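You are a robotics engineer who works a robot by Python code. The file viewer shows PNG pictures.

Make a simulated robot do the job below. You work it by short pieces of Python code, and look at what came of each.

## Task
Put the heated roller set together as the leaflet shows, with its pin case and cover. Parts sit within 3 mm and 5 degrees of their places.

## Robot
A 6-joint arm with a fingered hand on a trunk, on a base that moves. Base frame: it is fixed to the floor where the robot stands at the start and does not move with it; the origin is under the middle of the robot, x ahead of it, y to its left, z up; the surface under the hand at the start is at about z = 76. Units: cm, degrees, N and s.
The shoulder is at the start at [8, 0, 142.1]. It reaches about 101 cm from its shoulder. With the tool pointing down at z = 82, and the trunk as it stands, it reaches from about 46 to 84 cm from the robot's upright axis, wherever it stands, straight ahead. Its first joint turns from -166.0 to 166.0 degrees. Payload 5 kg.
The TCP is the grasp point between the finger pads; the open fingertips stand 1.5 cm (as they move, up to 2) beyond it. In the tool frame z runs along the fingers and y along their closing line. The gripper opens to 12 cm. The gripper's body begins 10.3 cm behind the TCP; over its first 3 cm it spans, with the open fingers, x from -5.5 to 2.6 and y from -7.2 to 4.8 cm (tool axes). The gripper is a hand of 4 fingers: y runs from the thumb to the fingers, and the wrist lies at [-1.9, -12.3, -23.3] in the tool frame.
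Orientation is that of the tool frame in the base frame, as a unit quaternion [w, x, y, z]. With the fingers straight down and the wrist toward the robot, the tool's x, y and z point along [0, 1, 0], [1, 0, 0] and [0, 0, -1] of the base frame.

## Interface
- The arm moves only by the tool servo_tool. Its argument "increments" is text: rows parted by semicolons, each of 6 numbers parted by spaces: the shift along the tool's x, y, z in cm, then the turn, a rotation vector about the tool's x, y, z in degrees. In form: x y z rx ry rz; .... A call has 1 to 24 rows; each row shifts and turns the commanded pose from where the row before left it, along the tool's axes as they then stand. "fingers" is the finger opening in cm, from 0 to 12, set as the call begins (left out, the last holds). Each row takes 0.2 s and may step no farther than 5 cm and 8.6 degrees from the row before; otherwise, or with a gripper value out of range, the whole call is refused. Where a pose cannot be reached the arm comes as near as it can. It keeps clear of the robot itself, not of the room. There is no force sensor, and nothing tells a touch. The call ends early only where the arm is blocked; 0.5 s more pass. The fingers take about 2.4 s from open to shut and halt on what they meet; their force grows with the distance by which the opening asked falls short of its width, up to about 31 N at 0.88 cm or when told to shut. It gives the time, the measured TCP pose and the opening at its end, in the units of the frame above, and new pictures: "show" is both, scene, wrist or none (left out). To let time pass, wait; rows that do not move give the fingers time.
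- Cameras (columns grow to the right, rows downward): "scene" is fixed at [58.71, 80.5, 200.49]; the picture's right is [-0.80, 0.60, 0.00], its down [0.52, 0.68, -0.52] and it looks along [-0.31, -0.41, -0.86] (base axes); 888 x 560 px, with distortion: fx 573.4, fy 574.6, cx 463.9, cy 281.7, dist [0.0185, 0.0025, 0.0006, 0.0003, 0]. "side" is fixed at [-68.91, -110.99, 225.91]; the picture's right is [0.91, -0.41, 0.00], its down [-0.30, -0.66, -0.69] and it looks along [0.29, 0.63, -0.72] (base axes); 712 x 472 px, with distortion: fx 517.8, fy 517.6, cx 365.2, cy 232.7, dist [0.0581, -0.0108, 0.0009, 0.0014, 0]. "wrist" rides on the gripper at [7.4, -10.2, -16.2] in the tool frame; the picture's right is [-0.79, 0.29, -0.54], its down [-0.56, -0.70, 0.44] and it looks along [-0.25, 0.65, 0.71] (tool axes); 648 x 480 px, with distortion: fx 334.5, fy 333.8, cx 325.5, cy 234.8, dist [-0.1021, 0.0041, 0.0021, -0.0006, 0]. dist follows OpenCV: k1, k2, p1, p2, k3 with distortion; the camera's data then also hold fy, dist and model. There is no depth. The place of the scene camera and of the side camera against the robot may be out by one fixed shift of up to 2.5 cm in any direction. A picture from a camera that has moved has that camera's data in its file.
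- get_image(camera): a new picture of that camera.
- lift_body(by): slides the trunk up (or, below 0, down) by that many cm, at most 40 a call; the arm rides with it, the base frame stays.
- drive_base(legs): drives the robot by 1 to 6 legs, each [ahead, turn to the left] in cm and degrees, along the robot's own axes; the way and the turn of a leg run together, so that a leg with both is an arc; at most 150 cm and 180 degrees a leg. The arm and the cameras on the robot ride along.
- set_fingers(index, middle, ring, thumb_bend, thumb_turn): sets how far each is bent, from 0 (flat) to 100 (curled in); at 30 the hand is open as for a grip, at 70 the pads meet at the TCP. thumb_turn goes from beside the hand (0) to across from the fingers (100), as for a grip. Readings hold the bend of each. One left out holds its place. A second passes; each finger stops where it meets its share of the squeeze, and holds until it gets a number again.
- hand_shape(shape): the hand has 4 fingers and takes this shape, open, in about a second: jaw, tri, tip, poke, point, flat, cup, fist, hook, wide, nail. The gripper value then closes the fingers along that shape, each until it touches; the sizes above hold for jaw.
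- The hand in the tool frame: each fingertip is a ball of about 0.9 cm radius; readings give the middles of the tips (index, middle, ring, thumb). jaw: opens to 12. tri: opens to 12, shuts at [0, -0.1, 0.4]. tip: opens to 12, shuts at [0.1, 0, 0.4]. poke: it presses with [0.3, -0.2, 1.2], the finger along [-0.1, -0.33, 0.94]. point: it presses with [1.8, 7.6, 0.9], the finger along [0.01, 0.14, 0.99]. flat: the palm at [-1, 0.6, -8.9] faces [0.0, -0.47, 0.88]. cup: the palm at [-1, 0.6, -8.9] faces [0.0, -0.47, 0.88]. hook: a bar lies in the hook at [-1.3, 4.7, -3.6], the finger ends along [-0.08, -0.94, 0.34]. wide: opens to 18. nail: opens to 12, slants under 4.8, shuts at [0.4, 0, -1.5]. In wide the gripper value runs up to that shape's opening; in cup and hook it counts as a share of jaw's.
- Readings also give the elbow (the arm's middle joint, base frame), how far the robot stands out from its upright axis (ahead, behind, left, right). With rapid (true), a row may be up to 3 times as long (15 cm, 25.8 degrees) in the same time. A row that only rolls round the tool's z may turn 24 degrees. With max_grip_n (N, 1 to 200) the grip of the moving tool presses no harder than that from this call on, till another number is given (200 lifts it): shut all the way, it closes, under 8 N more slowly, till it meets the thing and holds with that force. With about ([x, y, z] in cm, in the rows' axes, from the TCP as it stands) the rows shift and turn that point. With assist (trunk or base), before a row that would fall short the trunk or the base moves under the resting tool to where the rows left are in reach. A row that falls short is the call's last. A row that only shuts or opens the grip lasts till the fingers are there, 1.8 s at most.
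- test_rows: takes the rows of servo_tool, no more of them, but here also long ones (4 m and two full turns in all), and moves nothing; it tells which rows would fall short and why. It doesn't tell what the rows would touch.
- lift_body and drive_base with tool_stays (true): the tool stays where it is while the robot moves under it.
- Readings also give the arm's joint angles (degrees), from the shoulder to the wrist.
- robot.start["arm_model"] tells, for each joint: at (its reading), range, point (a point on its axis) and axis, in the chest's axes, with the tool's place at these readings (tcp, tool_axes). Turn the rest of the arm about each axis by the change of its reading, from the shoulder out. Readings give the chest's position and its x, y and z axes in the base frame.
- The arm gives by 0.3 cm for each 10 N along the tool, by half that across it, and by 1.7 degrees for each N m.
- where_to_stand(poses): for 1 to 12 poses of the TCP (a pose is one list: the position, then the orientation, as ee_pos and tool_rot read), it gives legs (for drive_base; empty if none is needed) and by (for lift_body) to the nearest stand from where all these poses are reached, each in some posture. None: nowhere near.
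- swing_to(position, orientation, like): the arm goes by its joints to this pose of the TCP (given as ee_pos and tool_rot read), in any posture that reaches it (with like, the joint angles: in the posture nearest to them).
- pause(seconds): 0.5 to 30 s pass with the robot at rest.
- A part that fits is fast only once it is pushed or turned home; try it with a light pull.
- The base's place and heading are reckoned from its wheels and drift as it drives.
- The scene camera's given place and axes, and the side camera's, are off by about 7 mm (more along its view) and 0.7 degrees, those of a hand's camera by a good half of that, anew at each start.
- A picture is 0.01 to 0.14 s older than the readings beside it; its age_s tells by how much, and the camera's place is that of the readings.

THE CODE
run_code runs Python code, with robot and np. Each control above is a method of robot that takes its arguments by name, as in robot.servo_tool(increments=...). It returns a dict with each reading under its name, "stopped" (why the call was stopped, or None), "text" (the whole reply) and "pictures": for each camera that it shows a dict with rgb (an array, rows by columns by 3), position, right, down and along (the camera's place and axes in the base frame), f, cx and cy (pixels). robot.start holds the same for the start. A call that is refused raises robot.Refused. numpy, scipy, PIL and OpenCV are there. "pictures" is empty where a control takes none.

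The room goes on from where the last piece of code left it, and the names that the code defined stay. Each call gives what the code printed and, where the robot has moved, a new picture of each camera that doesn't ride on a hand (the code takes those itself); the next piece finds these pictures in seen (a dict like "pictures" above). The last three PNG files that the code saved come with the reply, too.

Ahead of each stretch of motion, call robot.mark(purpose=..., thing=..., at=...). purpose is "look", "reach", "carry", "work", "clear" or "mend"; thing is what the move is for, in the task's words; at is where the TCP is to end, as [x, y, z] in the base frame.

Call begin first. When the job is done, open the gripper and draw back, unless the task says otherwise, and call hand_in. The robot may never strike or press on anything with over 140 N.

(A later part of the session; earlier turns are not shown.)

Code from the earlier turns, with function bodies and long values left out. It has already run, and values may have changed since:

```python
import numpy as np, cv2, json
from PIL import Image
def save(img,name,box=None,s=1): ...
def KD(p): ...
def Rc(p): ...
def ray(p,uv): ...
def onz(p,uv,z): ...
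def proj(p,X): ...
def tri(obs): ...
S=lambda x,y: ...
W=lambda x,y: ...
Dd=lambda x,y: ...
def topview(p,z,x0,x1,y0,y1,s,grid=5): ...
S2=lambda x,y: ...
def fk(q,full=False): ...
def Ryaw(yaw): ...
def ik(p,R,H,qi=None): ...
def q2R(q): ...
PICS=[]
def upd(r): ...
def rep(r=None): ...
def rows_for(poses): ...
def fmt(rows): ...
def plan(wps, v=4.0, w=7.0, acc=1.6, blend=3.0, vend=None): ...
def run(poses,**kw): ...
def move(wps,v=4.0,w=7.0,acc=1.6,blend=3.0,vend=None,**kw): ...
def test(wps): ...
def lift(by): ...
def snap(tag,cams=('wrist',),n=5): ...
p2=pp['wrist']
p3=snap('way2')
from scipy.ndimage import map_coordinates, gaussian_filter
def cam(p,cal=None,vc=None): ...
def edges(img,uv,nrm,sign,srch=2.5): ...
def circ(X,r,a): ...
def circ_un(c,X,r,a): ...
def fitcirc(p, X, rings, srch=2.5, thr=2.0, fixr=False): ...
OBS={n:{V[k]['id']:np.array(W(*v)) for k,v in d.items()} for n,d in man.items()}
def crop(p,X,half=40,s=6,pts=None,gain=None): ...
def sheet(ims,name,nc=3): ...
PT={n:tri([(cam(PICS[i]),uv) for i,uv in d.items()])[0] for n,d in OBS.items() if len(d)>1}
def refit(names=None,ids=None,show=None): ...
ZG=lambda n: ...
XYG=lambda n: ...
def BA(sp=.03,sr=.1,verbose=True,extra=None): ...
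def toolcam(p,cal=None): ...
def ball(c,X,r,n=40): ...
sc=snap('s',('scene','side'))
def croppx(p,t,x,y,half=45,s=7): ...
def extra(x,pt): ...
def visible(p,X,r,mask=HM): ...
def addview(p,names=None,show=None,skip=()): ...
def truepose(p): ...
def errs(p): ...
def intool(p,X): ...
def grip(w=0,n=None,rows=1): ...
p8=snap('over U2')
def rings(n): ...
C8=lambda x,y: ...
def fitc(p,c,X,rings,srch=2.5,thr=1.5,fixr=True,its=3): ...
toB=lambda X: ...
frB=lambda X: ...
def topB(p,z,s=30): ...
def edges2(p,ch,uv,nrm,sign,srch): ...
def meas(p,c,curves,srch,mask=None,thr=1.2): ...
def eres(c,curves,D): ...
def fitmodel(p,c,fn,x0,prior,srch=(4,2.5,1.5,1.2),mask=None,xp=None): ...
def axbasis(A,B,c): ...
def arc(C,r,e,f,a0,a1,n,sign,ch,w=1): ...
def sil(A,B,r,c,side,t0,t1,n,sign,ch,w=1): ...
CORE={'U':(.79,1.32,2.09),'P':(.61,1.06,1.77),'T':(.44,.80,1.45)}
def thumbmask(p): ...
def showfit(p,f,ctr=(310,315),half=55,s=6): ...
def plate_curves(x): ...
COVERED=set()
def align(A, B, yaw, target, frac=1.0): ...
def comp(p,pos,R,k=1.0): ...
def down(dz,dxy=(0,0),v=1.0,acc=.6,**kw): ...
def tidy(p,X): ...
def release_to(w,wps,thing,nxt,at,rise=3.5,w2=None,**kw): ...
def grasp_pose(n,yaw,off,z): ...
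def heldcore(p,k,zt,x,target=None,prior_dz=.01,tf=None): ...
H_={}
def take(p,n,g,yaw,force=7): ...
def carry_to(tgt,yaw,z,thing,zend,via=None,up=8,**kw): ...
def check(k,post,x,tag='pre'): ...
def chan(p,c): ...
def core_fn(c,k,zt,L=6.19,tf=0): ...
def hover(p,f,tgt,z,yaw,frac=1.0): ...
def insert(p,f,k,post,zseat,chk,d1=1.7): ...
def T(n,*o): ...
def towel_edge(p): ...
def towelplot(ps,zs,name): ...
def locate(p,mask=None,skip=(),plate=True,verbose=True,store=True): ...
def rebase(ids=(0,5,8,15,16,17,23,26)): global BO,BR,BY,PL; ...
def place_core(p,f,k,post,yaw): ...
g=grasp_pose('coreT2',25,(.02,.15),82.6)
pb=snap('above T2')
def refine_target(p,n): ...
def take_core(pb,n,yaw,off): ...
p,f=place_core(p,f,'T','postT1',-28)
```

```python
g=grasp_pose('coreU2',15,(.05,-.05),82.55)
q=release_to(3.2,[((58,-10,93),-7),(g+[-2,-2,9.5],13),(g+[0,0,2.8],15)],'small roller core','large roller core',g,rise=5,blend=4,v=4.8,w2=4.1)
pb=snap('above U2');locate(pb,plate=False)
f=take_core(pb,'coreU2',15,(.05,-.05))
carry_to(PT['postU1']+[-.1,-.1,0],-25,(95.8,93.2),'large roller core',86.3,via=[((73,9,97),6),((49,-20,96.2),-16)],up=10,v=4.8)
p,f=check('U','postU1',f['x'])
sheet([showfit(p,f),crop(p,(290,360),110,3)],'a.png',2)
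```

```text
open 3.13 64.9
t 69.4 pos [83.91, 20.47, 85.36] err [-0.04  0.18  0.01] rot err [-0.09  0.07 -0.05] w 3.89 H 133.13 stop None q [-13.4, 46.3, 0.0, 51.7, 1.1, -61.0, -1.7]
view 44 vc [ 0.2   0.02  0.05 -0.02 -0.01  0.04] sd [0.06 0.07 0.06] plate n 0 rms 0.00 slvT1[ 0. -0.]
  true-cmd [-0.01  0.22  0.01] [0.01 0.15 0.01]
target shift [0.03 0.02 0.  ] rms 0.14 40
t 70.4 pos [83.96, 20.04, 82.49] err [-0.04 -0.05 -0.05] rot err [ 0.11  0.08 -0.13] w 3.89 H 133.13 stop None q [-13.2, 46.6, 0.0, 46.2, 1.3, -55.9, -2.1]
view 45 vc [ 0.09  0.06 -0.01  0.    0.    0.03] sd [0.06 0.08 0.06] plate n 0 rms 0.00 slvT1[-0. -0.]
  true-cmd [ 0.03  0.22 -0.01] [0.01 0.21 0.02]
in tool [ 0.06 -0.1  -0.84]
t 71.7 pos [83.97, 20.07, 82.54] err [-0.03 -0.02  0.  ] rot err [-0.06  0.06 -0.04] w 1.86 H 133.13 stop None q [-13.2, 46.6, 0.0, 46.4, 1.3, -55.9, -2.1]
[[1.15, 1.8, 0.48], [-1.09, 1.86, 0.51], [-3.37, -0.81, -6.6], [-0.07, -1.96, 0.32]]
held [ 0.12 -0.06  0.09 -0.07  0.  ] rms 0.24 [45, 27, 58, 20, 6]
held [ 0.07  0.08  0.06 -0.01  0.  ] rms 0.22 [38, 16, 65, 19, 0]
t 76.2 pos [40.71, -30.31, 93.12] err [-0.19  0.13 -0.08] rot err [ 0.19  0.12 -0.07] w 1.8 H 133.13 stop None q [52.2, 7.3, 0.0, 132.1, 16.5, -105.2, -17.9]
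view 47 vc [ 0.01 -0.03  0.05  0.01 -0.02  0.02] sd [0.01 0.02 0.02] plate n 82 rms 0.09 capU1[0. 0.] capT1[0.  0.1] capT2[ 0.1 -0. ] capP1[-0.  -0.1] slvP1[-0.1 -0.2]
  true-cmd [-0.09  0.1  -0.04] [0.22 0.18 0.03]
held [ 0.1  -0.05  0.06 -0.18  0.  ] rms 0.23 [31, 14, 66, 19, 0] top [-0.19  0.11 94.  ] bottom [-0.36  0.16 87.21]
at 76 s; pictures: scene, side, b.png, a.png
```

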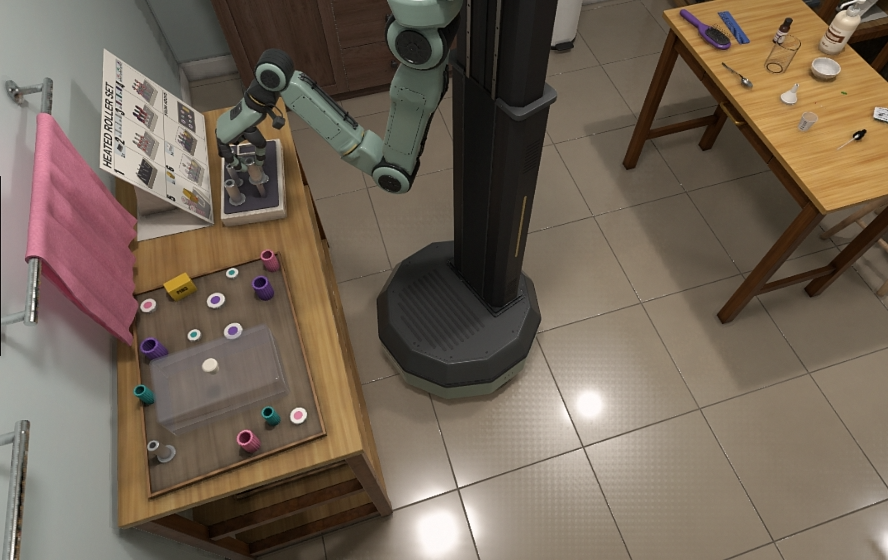

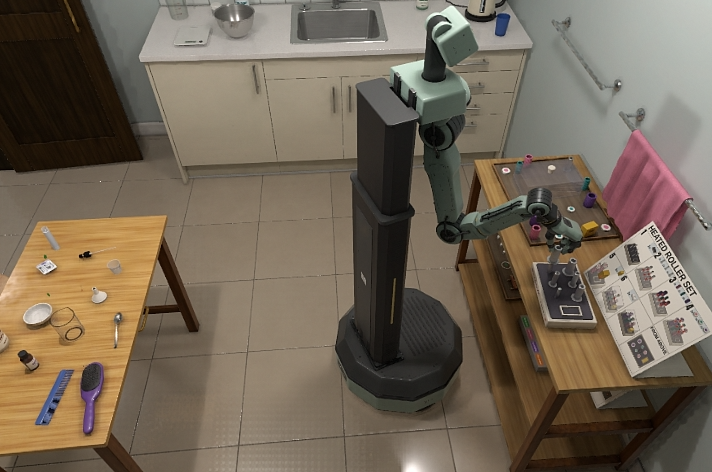

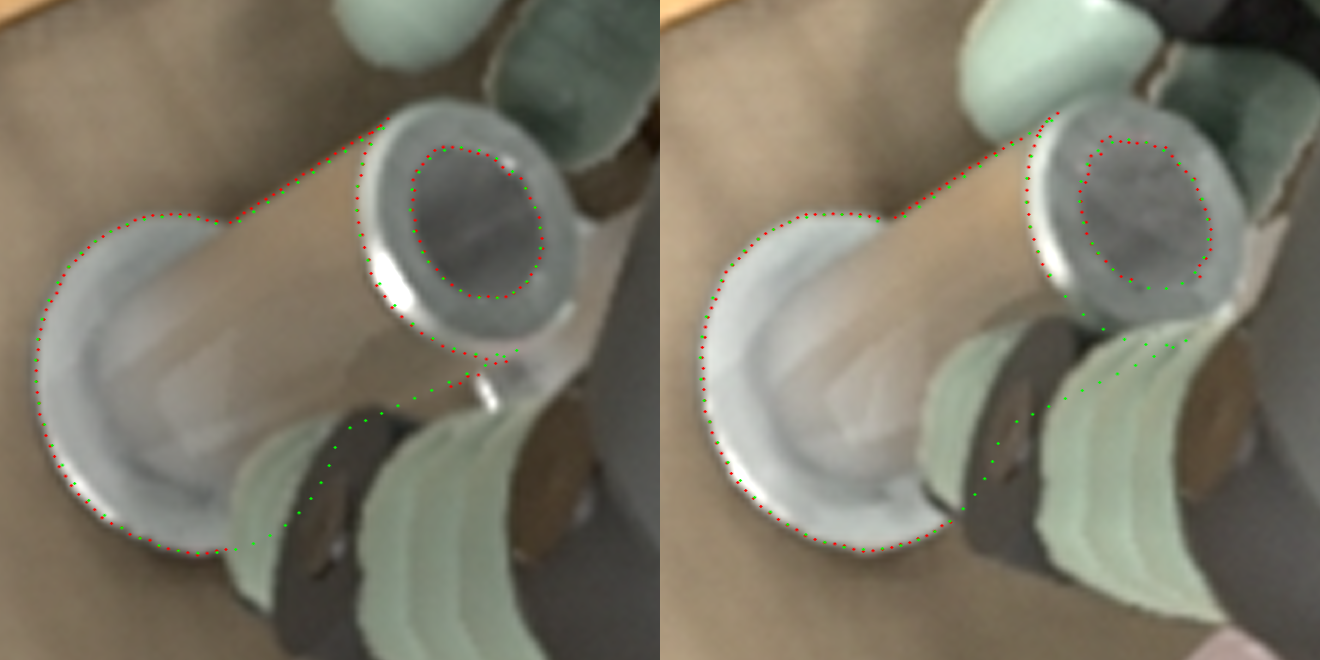

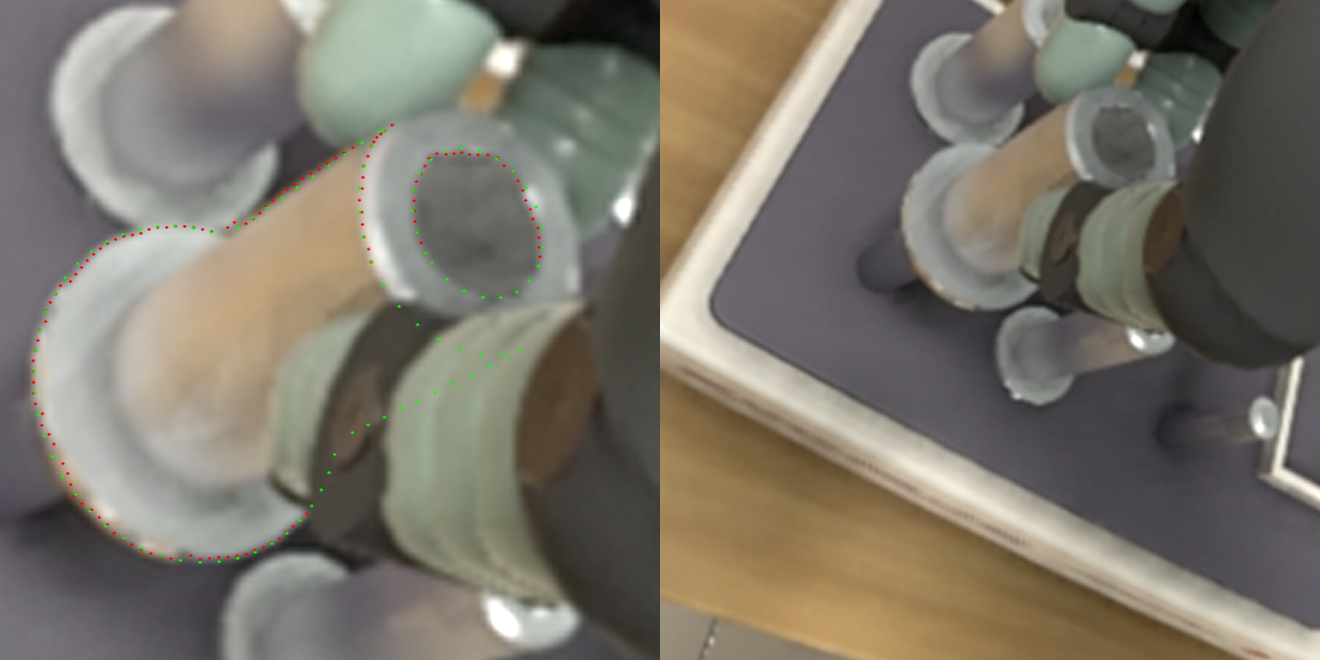

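```python
p,f=place_core(p,f,'U','postU1',-25)
sc2=snap('s',('scene','side'))
def topW(p,z,x0,x1,y0,y1,s,gain=2.0):
    q=cam(p);q['rgb']=np.clip(p['f32']*gain,0,255).astype(np.uint8);return topview(q,z,x0,x1,y0,y1,s)
sheet([topW(PICS[i],84.5,54,94,-6,28,18,2.4) for i in (8,9,12,13,28,45)],'b.png',3)
```

```text
t 77.0 pos [41.18, -30.56, 92.12] err [ 0.07 -0.01  0.12] rot err [-0.02 -0.04  0.12] w 1.8 H 133.13 stop None q [52.5, 5.4, 0.0, 131.4, 17.2, -101.1, -18.7]
view 48 vc [-0.03 -0.09  0.06  0.06 -0.04 -0.02] sd [0.01 0.02 0.02] plate n 81 rms 0.12 capU1[ 0.1 -0. ] capT1[-0. -0.] capT2[ 0.1 -0. ] slvP1[-0.1 -0.1]
  true-cmd [0.01 0.12 0.08] [0.02 0.09 0.1 ]
held [ 0.1  -0.05  0.08 -0.18  0.  ] rms 0.20 [31, 14, 64, 18, 0] top [ 0.11  0.02 92.92] bottom [ 0.13  0.02 86.12]
t 78.3 pos [40.98, -30.42, 90.31] err [-0.    0.15  0.01] rot err [-0.02 -0.04  0.12] w 1.83 H 133.13 stop None q [52.7, 3.5, 0.0, 130.0, 17.1, -98.0, -19.8]
view 49 vc [ 0.05 -0.01 -0.09  0.11 -0.    0.02] sd [0.01 0.02 0.02] plate n 81 rms 0.11 capU1[ 0. -0.] capT1[0.1 0. ] capT2[ 0. -0.] slvP1[-0.2 -0.2]
  true-cmd [-0.02  0.18  0.02] [0.03 0.09 0.08]
held [ 0.08 -0.05  0.22 -0.29  0.  ] rms 0.18 [31, 14, 64, 20, 0] top [-0.07  0.04 91.16] bottom [-0.09  0.25 84.35]
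t 79.8 pos [41.16, -30.38, 86.57] err [0.13 0.22 0.21] rot err [-0.11 -0.1   0.12] w 1.86 H 133.08 stop None q [52.5, 0.3, 0.0, 126.1, 16.8, -91.2, -21.7]
view 50 vc [ 0.07  0.04 -0.12  0.13  0.02  0.08] sd [0.01 0.01 0.01] plate n 83 rms 0.11 capU1[0.1 0. ] capT1[-0. -0.] slvP1[ 0.  -0.2] postP1[0.  0.4]
  true-cmd [0.02 0.25 0.19] [-0.    0.01  0.09]
held [ 0.07 -0.07 -0.   -0.21  0.  ] rms 0.21 [33, 14, 66, 19, 0] top [-0.01  0.09 87.39] bottom [-0.    0.04 80.59]
at 80 s; pictures: scene, side, a.png, b.png
```

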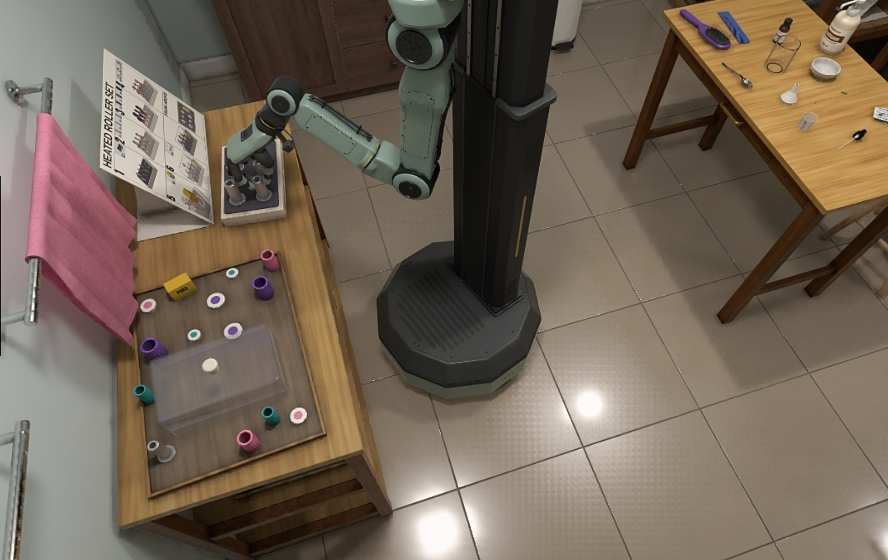

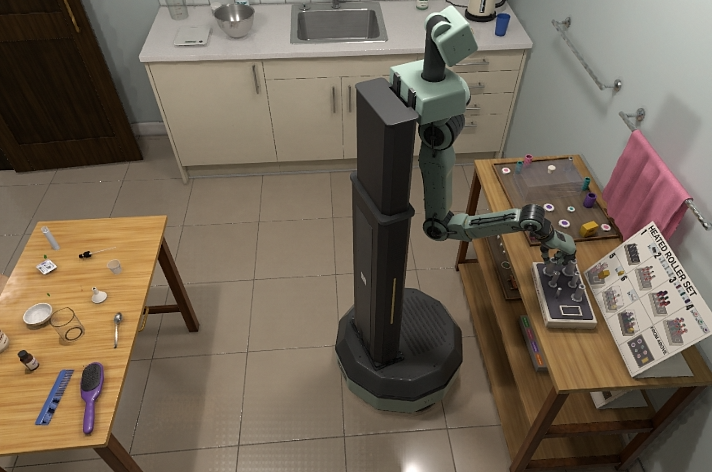

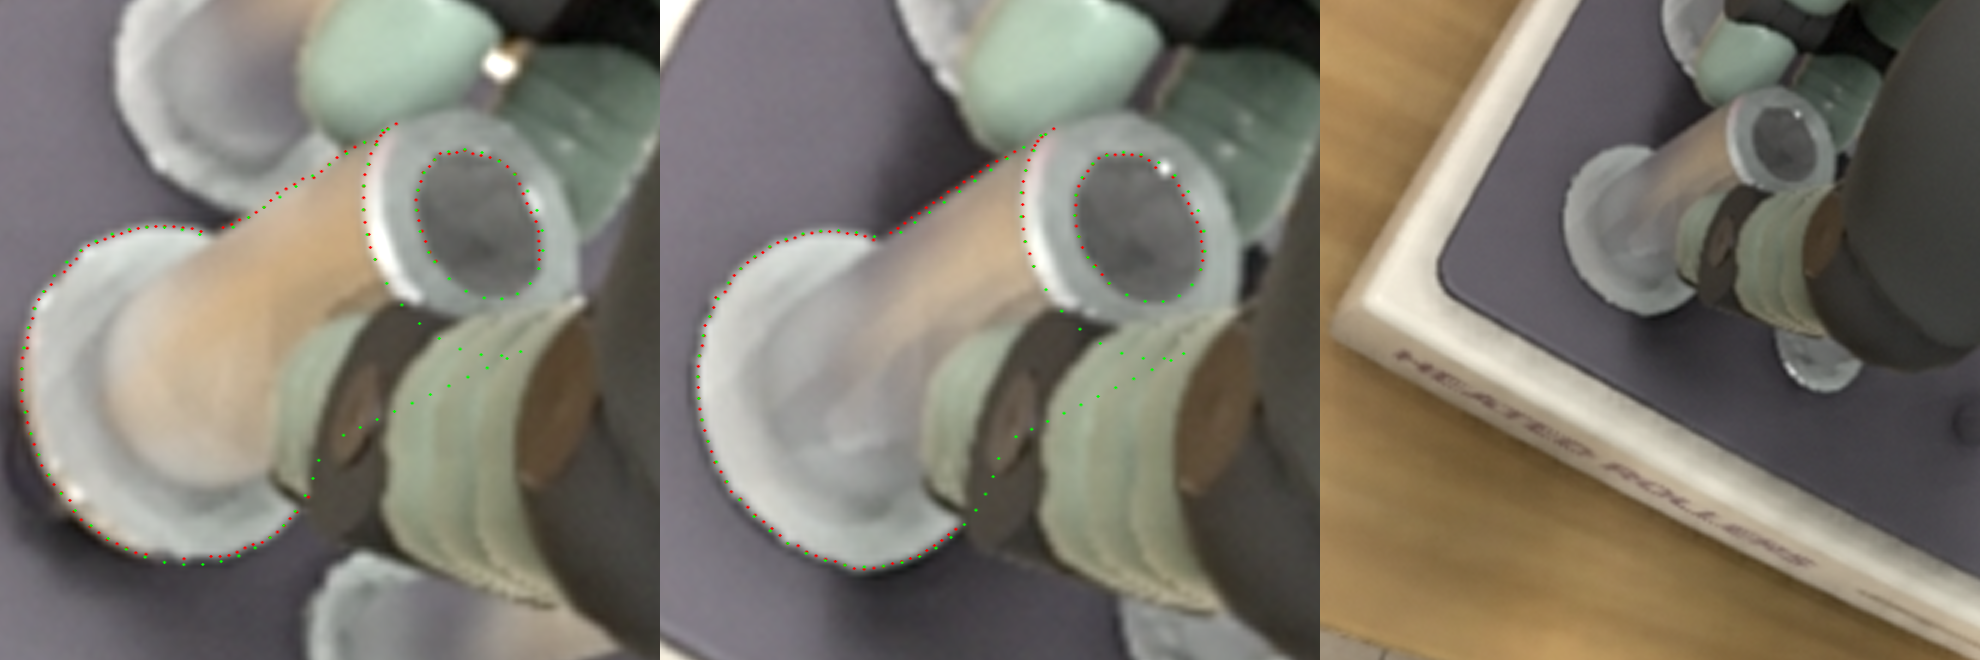

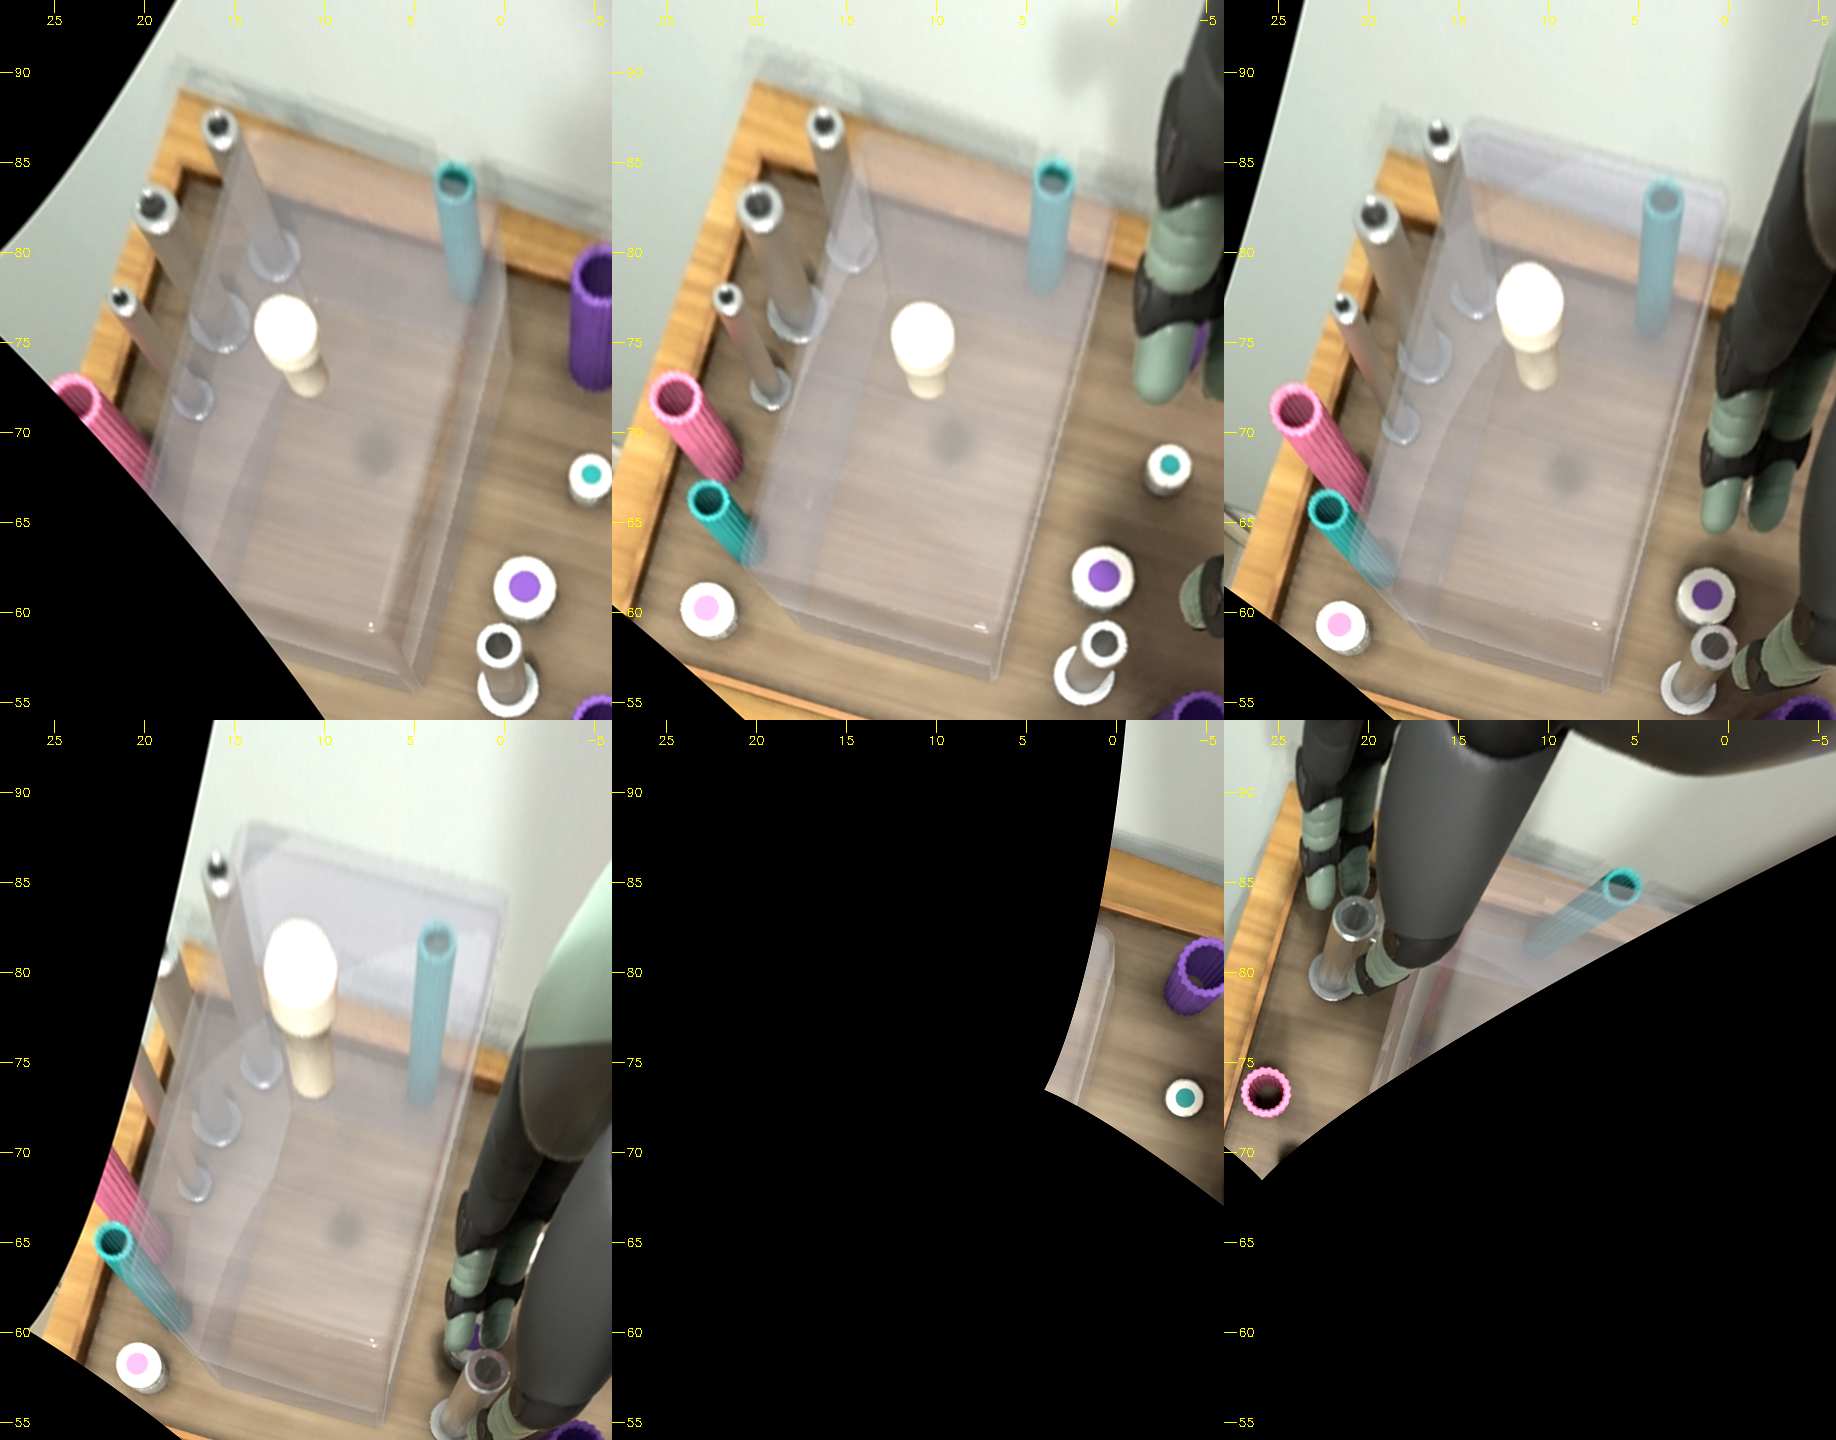

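```python
def ncc_height(pa,pb,ctr,half,zs,s=8):
    out=[]
    for z in zs:
        ims=[]
        for p in (pa,pb):
            xs=np.arange(-half[0],half[0],1/s)+ctr[0];ys=np.arange(-half[1],half[1],1/s)+ctr[1];Y,X=np.meshgrid(ys,xs)
            uv=proj(cam(p),np.c_[X.ravel(),Y.ravel(),np.full(X.size,z)]).reshape(*X.shape,2).astype(np.float32)
            im=np.log(cv2.remap(p['f32'].mean(2),uv[...,0],uv[...,1],cv2.INTER_CUBIC));im=gaussian_filter(im,1)-gaussian_filter(im,6);ims.append(im/im.std())
        out.append((ims[0]*ims[1]).mean())
    return zs[int(np.argmax(out))],max(out)
zs=np.arange(75.2,77.6,.05)
print('tray',ncc_height(p2,p3,(61,-7),(2,2),zs),ncc_height(PICS[0],p3,(69.5,-10),(2,2),zs),ncc_height(PICS[0],p3,(77,-2),(2,2),zs),ncc_height(p2,PICS[28],(77,-9),(1.5,2),zs))
print('table',ncc_height(PICS[0],p2,(58,-25),(3,3),zs),ncc_height(PICS[0],p8,(48,-21),(3,3),zs))
# sleeve bottom by its near outline
for n,R_,ids in (('slvU1',1.85,(0,5,8,9,20)),('slvP1',1.58,(0,5,8)),('slvU2',1.85,(15,28,29))):
    for i in ids:
        p_=PICS[i];c=cam(p_)
        def fn(x):
            A=PT[n];B=np.r_[A[:2],x[0]];u,e,f_=axbasis(A,B,c)
            return [arc(B,x[1],e,f_,-75,75,50,0,'rgb'),sil(A,B,x[1],c,1,.2,.9,15,0,'rgb'),sil(A,B,x[1],c,-1,.2,.9,15,0,'rgb')]
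        ff=fitmodel(p_,c,fn,[76.5,R_],np.array([3,3]));print(n,i,ff['x'],round(ff['rms'],2))
# seated core tops
for post,ids in (('postU2',(23,24,25,26,31,32,39,40)),('postT2',(31,32,33,34,39))):
    k=post[4];o=[]
    for i in ids:
        p_=PICS[i];ff=fitc(p_,cam(p_),np.r_[PT[post][:2],87.25],[(CORE[k][0],1,'L',None),(CORE[k][1]-.04,-1,'L',None)],srch=3)
        if ff and ff['rms']<.35 and ff['n']>60: o.append((cam(p_),ff['uv']))
    X,e=tri(o);print(post,X,X-PT[post],e)
```

```text
tray (np.float64(76.79999999999991), np.float32(0.95943666)) (np.float64(77.29999999999988), np.float32(0.8952167)) (np.float64(77.14999999999989), np.float32(0.95772684)) (np.float64(76.9499999999999), np.float32(0.26772976))
table (np.float64(76.14999999999995), np.float32(0.98122734)) (np.float64(76.24999999999994), np.float32(0.9845014))
slvU1 0 [77.07  1.86] 0.12
slvU1 5 [77.3  1.9] 0.22
slvU1 8 [77.33  1.87] 0.2
slvU1 9 [77.33  1.92] 0.21
slvU1 20 [77.2   1.87] 0.28
slvP1 0 [77.2  1.6] 0.19
slvP1 5 [77.36  1.6 ] 0.15
slvP1 8 [77.14  1.59] 0.23
slvU2 15 [77.05  1.87] 0.09
slvU2 28 [77.27  1.88] 0.26
slvU2 29 [77.17  1.88] 0.29
postU2 [ 47.17 -33.36  87.13] [ 0.06 -0.07  1.72] [array([0.1, 0.2]), array([ 0.1, -0.1]), array([ 0.1, -0.4]), array([-0.1,  0. ]), array([-0.1,  0.1])]
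postT2 [ 44.68 -38.53  87.05] [ 0.07 -0.01  1.63] [array([ 0. , -0.1]), array([-0.1, -0.2]), array([-0.2, -0. ]), array([0.4, 0.3])]
at 80 s; pictures: none, as the robot has not moved
```

```python
g=grasp_pose('coreP2',-12,(.05,.08),82.55)
q=release_to(3.6,[((62,-10,93),-18),(g+[0,0,8.2],-12)],'large roller core','medium roller core',g,rise=5,blend=4,v=4.8,w2=3.2)
lift(-5)
pb=snap('above P2');locate(pb,plate=False)
refine_target(pb,'coreP2')
save(pb['rgb'],'a.png',s=2)
```

```text
open 3.54 81.2
t 85.5 pos [88.37, 16.6, 90.68] err [-0.06  0.07 -0.07] rot err [ 0.02  0.16 -0.02] w 3.29 H 133.13 stop None q [-14.2, 56.5, 0.0, 40.3, -17.3, -63.9, 29.4]
t 86.6 pos [88.55, 16.56, 85.74] err [ 0.12  0.03 -0.01] rot err [ 0.02  0.16 -0.02] w 3.29 H 128.16 stop None q [-14.2, 56.4, 0.0, 40.5, -17.2, -64.0, 29.4]
view 54 vc [ 0.09  0.04 -0.02  0.01 -0.01  0.02] sd [0.03 0.07 0.06] plate n 0 rms 0.00 slvT1[-0. -0.]
  true-cmd [ 0.12  0.04 -0.07] [ 0.    0.14 -0.07]
Traceback (most recent call last):
  File "code45", line 6, in <module>
    refine_target(pb,'coreP2')
    ~~~~~~~~~~~~~^^^^^^^^^^^^^
  File "code40", line 5, in refine_target
    f=fitc(p,cam(p),PT[m],rg,srch=4,its=3)
                    ~~^^^
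KeyError: 'flgP2'
at 87 s; pictures: scene, side
```

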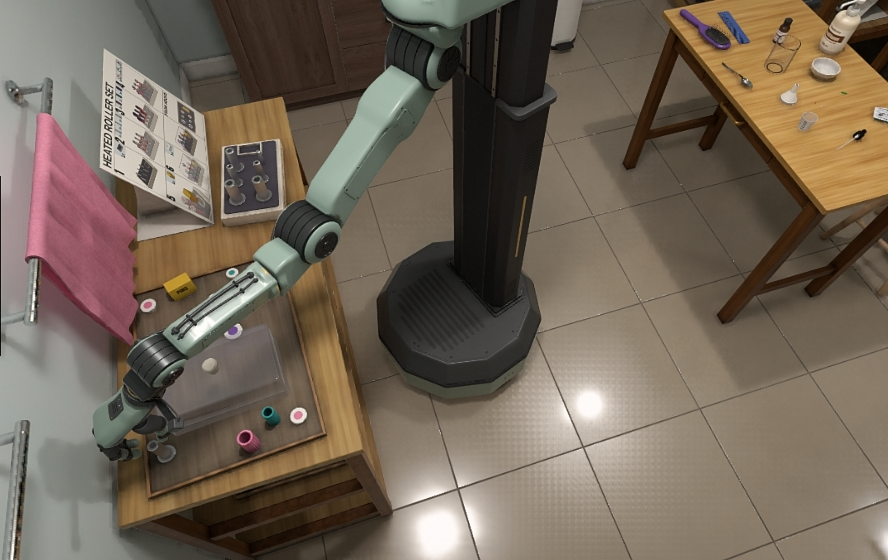

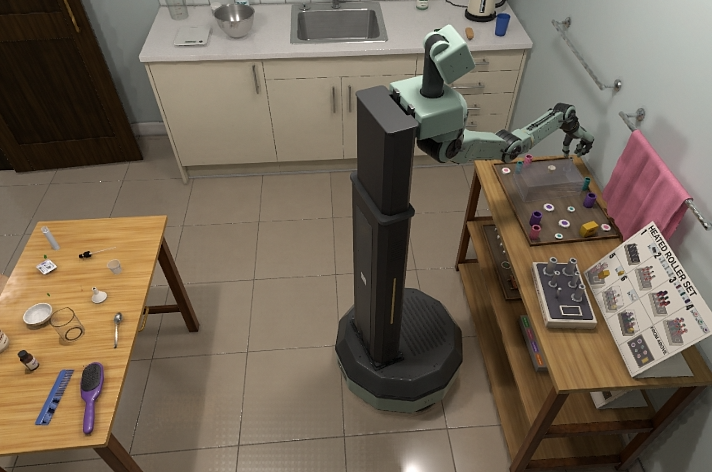

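```python
PT['flgP2']=np.r_[PT['coreP2'][:2],PT['flgP1'][2]];OBS['flgP2']={}
refine_target(pb,'coreP2')
save(pb['rgb'],'a.png',s=2)
Image.fromarray(topW(pb,85.2,76,94,6,24,50,2.4)).save('b.png')
test([(grasp_pose('coreP2',-12,(.05,.08),82.55),-12)])
```

```text
target shift [ 0. -0.  0.] rms 0.28 40
every row is in reach
fingertips at the last pose, as now bent (base frame): [[91.2, 17.1, 82.0], [90.7, 14.9, 82.1], [87.0, 13.5, 89.0], [85.9, 17.1, 82.2]]
at 87 s; pictures: scene, side, a.png, b.png
```

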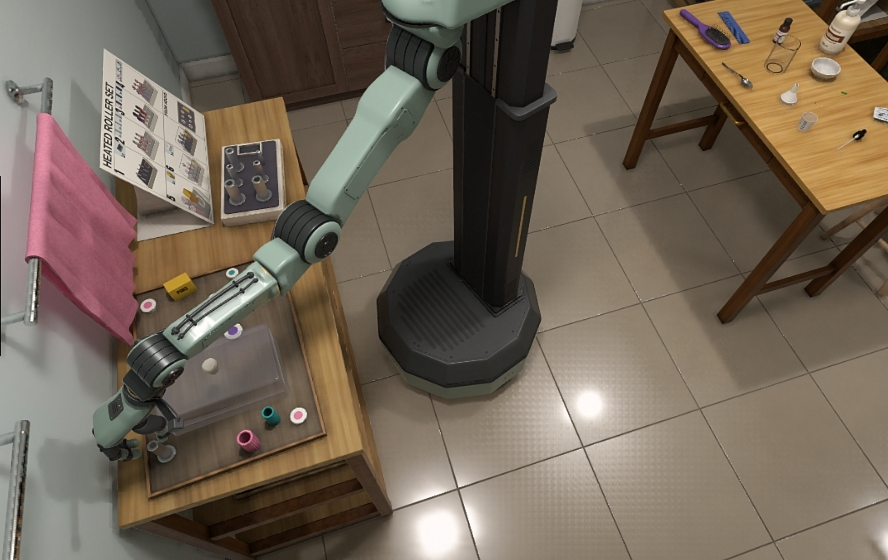

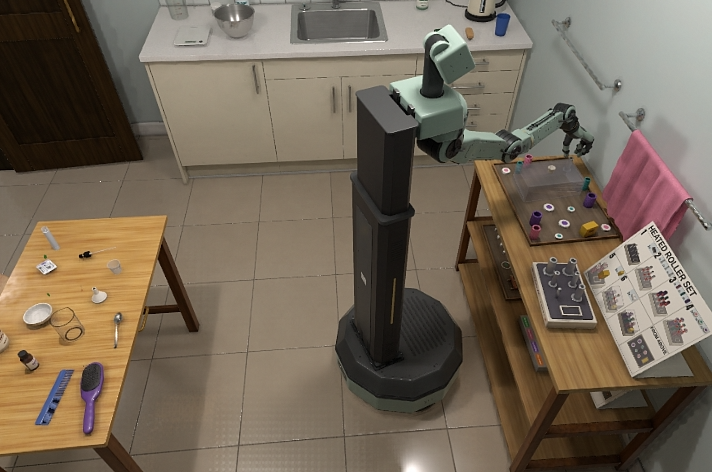

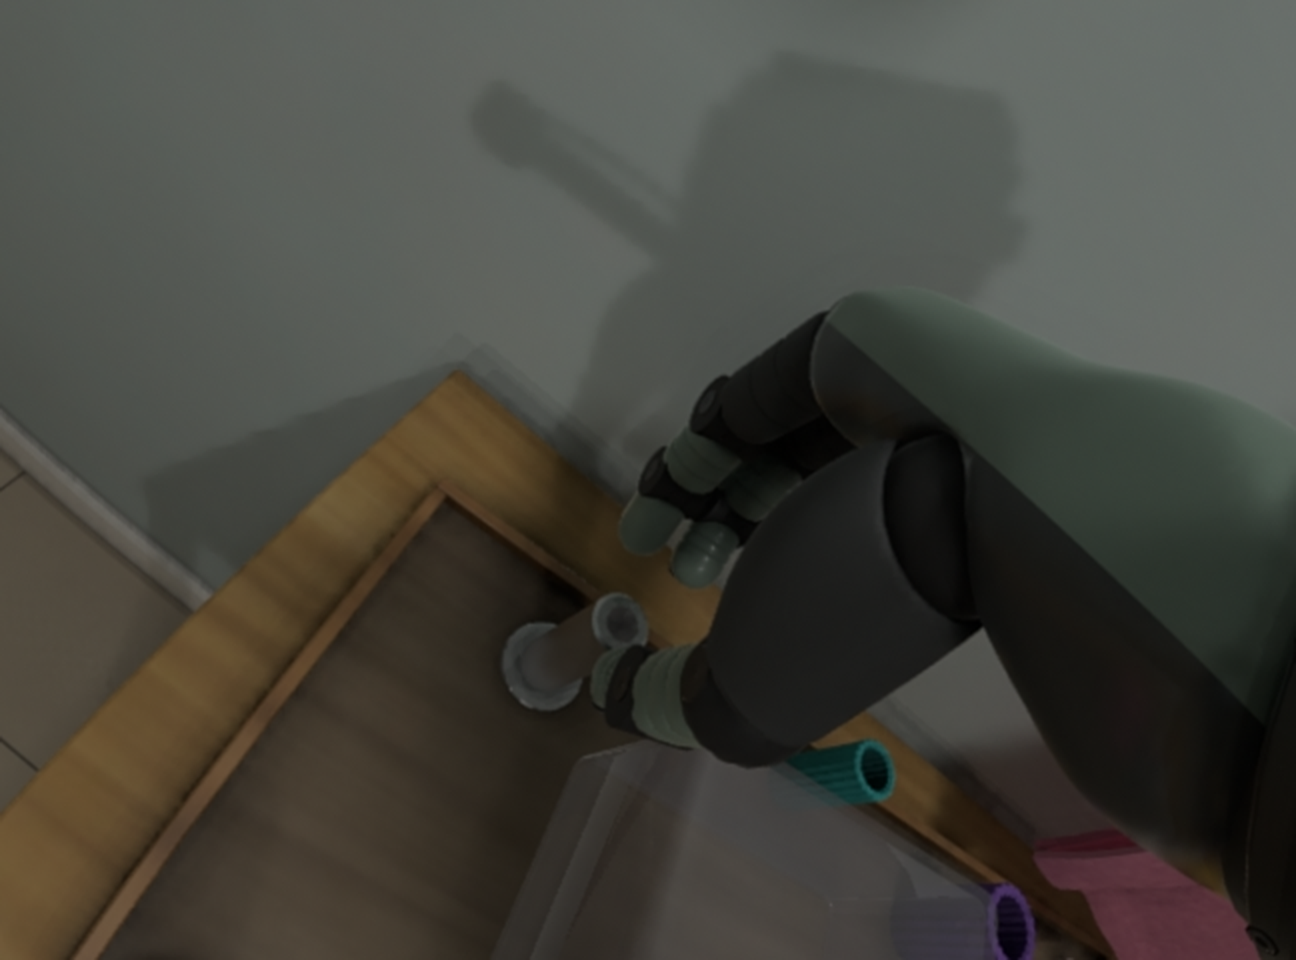

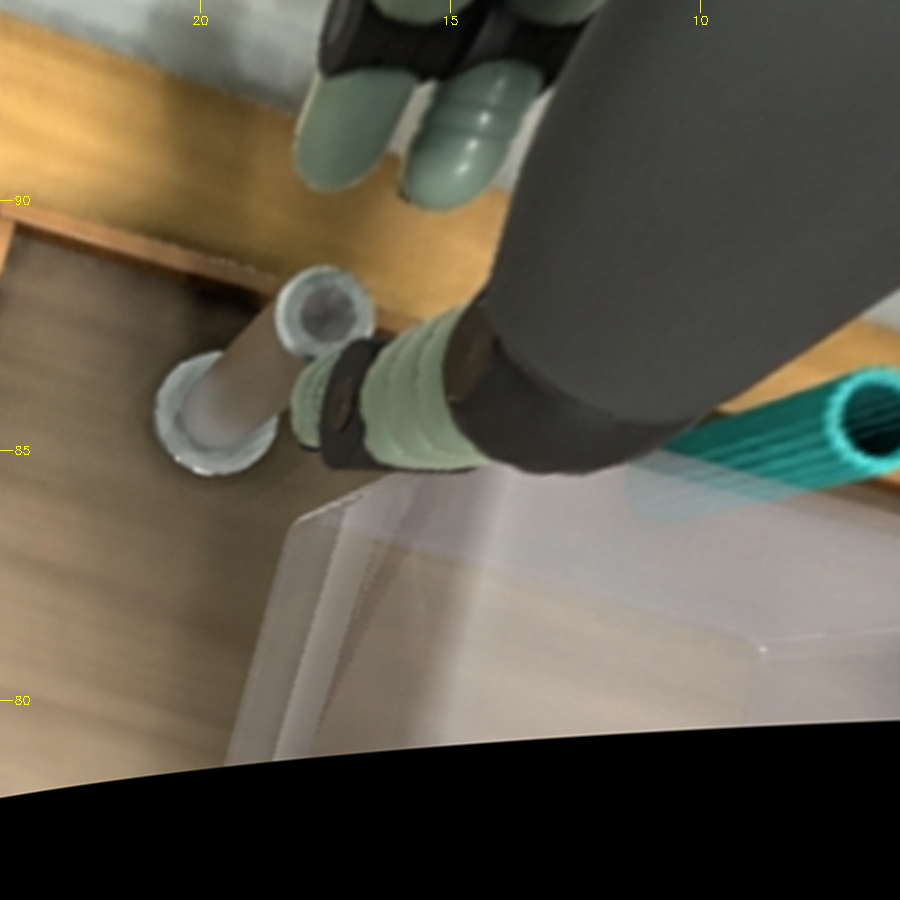

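```python
f=take_core(pb,'coreP2',-12,(.05,.08))
robot.mark(purpose='carry',thing='medium roller core',at=[36.1,-40.7,86.3])
lift(5)
carry_to(PT['postP1']+[-.15,-.15,0],-30,(95.8,93.1),'medium roller core',86.3,via=[((74,0,96.5),-17),((46,-28,96),-26)],up=7.5,v=4.8,blend=3.5)
p,f=check('P','postP1',f['x'])
sheet([showfit(p,f),crop(p,(290,360),110,3)],'a.png',2)
```

```text
target shift [-0. -0.  0.] rms 0.28 40
t 87.9 pos [88.36, 16.5, 82.5] err [ 0.04  0.01 -0.12] rot err [ 0.02  0.3  -0.09] w 3.29 H 128.16 stop None q [-14.2, 56.3, 0.0, 35.4, -18.1, -59.1, 31.1]
view 55 vc [-0.07 -0.02  0.01 -0.    0.   -0.02] sd [0.03 0.07 0.05] plate n 0 rms 0.00 slvT1[0. 0.]
  true-cmd [0.04 0.16 0.01] [ 0.09  0.23 -0.2 ]
in tool [-0.05  0.18 -0.74]
t 89.2 pos [88.35, 16.5, 82.49] err [ 0.03  0.01 -0.13] rot err [ 0.02  0.3  -0.09] w 1.62 H 128.16 stop None q [-14.2, 56.3, 0.0, 35.4, -18.1, -59.1, 31.1]
[[0.98, 1.6, 0.42], [-1.05, 1.69, 0.41], [-3.34, -0.83, -6.73], [0.04, -1.71, 0.35]]
held [-0.    0.26  0.08  0.26  0.  ] rms 0.23 [45, 25, 59, 19, 3]
held [0.04 0.19 0.06 0.1  0.  ] rms 0.27 [34, 13, 64, 20, 0]
t 90.4 pos [88.41, 16.48, 87.48] err [ 0.09 -0.01 -0.14] rot err [ 0.02  0.3  -0.09] w 1.45 H 132.96 stop None q [-14.2, 56.3, 0.0, 35.7, -18.0, -59.3, 31.0]
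t 95.2 pos [35.88, -40.67, 93.04] err [-0.02  0.12 -0.06] rot err [ 0.06 -0.1  -0.16] w 0.03 H 132.96 stop None q [65.8, 13.9, 0.0, 122.9, 21.3, -104.2, -24.3]
view 57 vc [-0.05 -0.08 -0.02  0.08 -0.11  0.04] sd [0.01 0.03 0.05] plate n 94 rms 0.10 capP1[ 0.1 -0.1]
  true-cmd [-0.06  0.09 -0.08] [ 0.15 -0.18 -0.05]
held [-1.32  2.23  0.14 -0.26  0.  ] rms 0.17 [14, 4, 25, 8, 0] top [ 1.06 -2.33 93.76] bottom [-0.49  0.45 86.96]
at 95 s; pictures: scene, side, b.png, a.png
```

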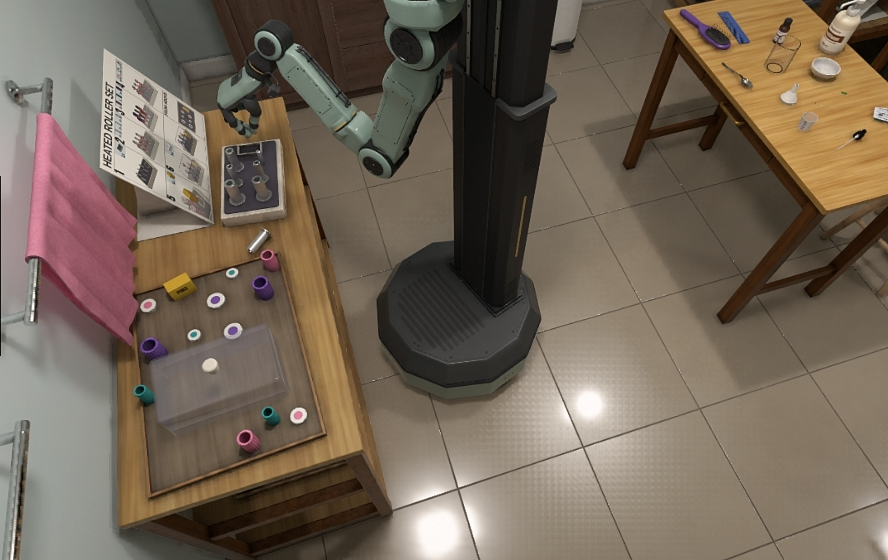

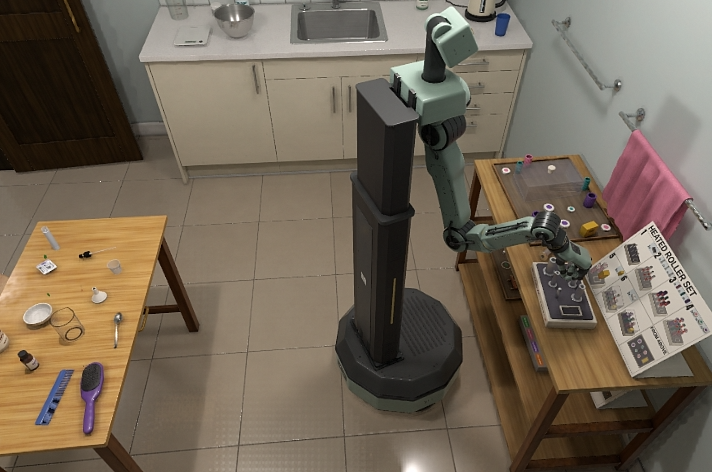

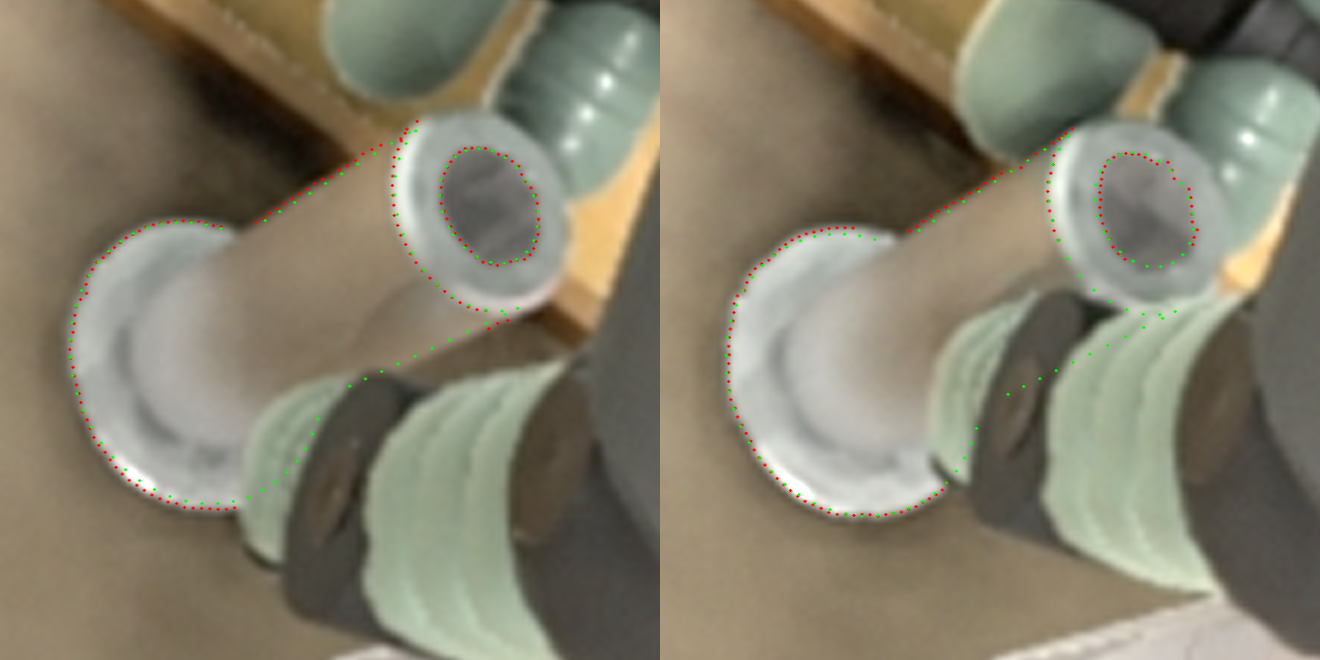

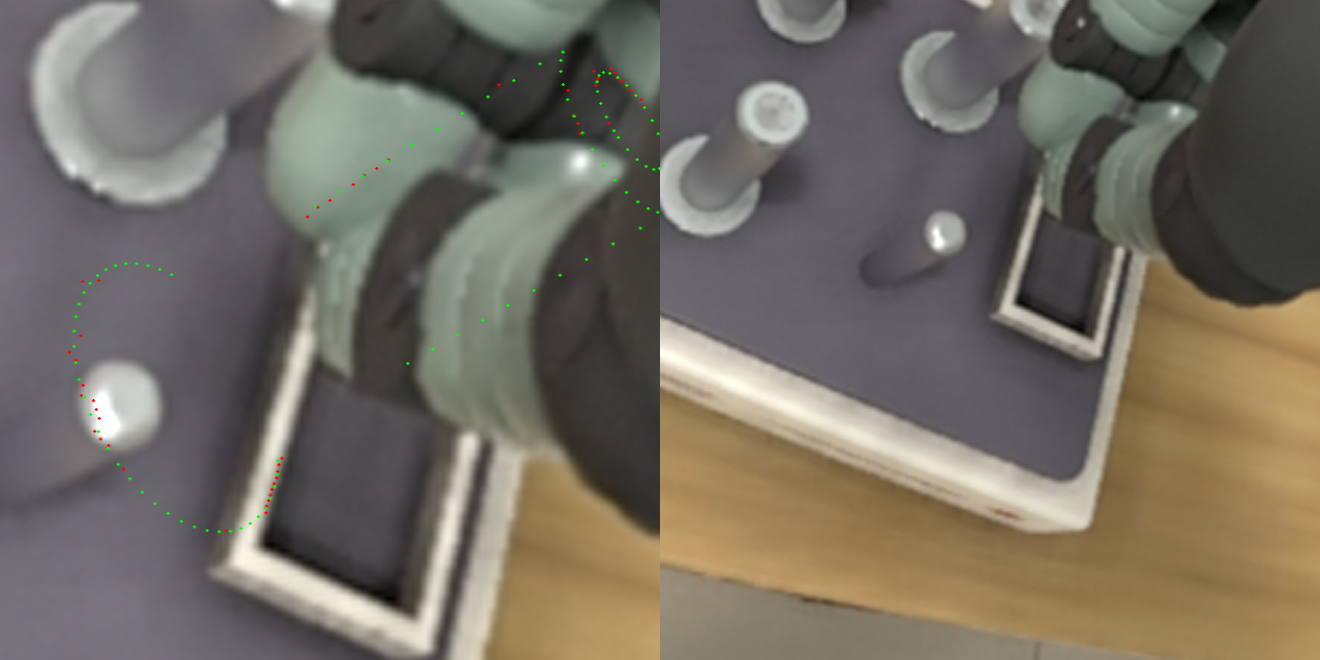

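```python
COVERED.discard('postP1')
for i in (14,15,16,17,18,22,23,26,30,31,32,33,34,38,39,42,46,47,50,56,57): print(i,PICS[i]['tag'],PICS[i]['gw'],PICS[i]['tips'][[0,1,3]].round(2).tolist())
sc3=snap('after drop',('scene','side'))
a=sc['scene']['f32'];b=sc3['scene']['f32']
box=(110,130,340,510)
def cr(im,box,s): return np.array(Image.fromarray(np.clip(im,0,255).astype(np.uint8)).crop(box).resize((int((box[2]-box[0])*s),int((box[3]-box[1])*s)),Image.LANCZOS))
sheet([cr(b,box,3),cr(128+2*(b*a[300:,600:].mean()/b[300:,600:].mean()-a),box,3)],'a.png',2)
save(PICS[57]['rgb'],'b.png',s=2)
```

```text
14 held U1 1.79 [[1.15, 1.61, 0.56], [-1.19, 1.56, 0.47], [0.02, -2.44, 0.44]]
15 over U2 1.78 [[1.25, 1.53, 0.41], [-1.22, 1.41, 0.48], [0.09, -2.15, 0.34]]
16 pre U2 1.79 [[1.2, 1.38, 0.52], [-1.22, 1.41, 0.48], [0.11, -2.35, 0.35]]
17 in U2 1.79 [[1.2, 1.38, 0.52], [-1.22, 1.41, 0.48], [0.11, -2.35, 0.35]]
18 seat U2 1.72 [[1.11, 1.47, 0.53], [-1.12, 1.57, 0.46], [0.03, -2.36, 0.36]]
22 held coreT1 0.4 [[1.17, 0.9, 0.62], [-1.1, 1.09, 0.56], [-0.09, -1.59, 0.42]]
23 pre postT2 0.56 [[1.25, 0.95, 0.53], [-1.14, 1.13, 0.43], [0.01, -1.53, 0.3]]
26 seat postT2 0.56 [[1.16, 0.9, 0.44], [-1.14, 1.13, 0.43], [0.01, -1.53, 0.3]]
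30 held coreP1 1.23 [[1.04, 1.58, 0.48], [-1.08, 1.55, 0.48], [0.04, -1.82, 0.38]]
31 pre postP2 1.16 [[1.04, 1.58, 0.48], [-1.17, 1.5, 0.53], [0.01, -1.73, 0.38]]
32 pre postP2 1.28 [[1.08, 1.6, 0.35], [-1.12, 1.47, 0.48], [0.01, -1.73, 0.38]]
33 in postP2 1.38 [[1.08, 1.6, 0.35], [-1.25, 1.51, 0.41], [0.01, -1.73, 0.38]]
34 seat postP2 1.39 [[1.08, 1.6, 0.35], [-1.25, 1.51, 0.41], [0.01, -1.73, 0.38]]
38 held coreT2 0.86 [[1.13, 1.59, 0.55], [-1.08, 0.85, 0.54], [0.01, -1.74, 0.38]]
39 pre postT1 0.49 [[1.22, 1.38, 0.44], [-1.09, 0.73, 0.53], [-0.05, -1.39, 0.34]]
42 seat postT1 0.49 [[1.16, 1.54, 0.49], [-1.09, 0.73, 0.53], [-0.05, -1.39, 0.34]]
46 held coreU2 1.86 [[1.15, 1.8, 0.48], [-1.09, 1.86, 0.51], [-0.07, -1.96, 0.32]]
47 pre postU1 1.8 [[1.19, 1.7, 0.46], [-1.15, 1.92, 0.42], [0.03, -1.91, 0.39]]
50 seat postU1 1.86 [[1.1, 1.56, 0.38], [-1.09, 1.78, 0.35], [0.02, -2.02, 0.36]]
56 held coreP2 1.62 [[0.98, 1.6, 0.42], [-1.05, 1.69, 0.41], [0.04, -1.71, 0.35]]
57 pre postP1 0.03 [[1.12, 0.61, 0.35], [-1.08, 0.53, 0.39], [0.09, -0.58, 0.27]]
at 95 s; pictures: a.png, b.png
```

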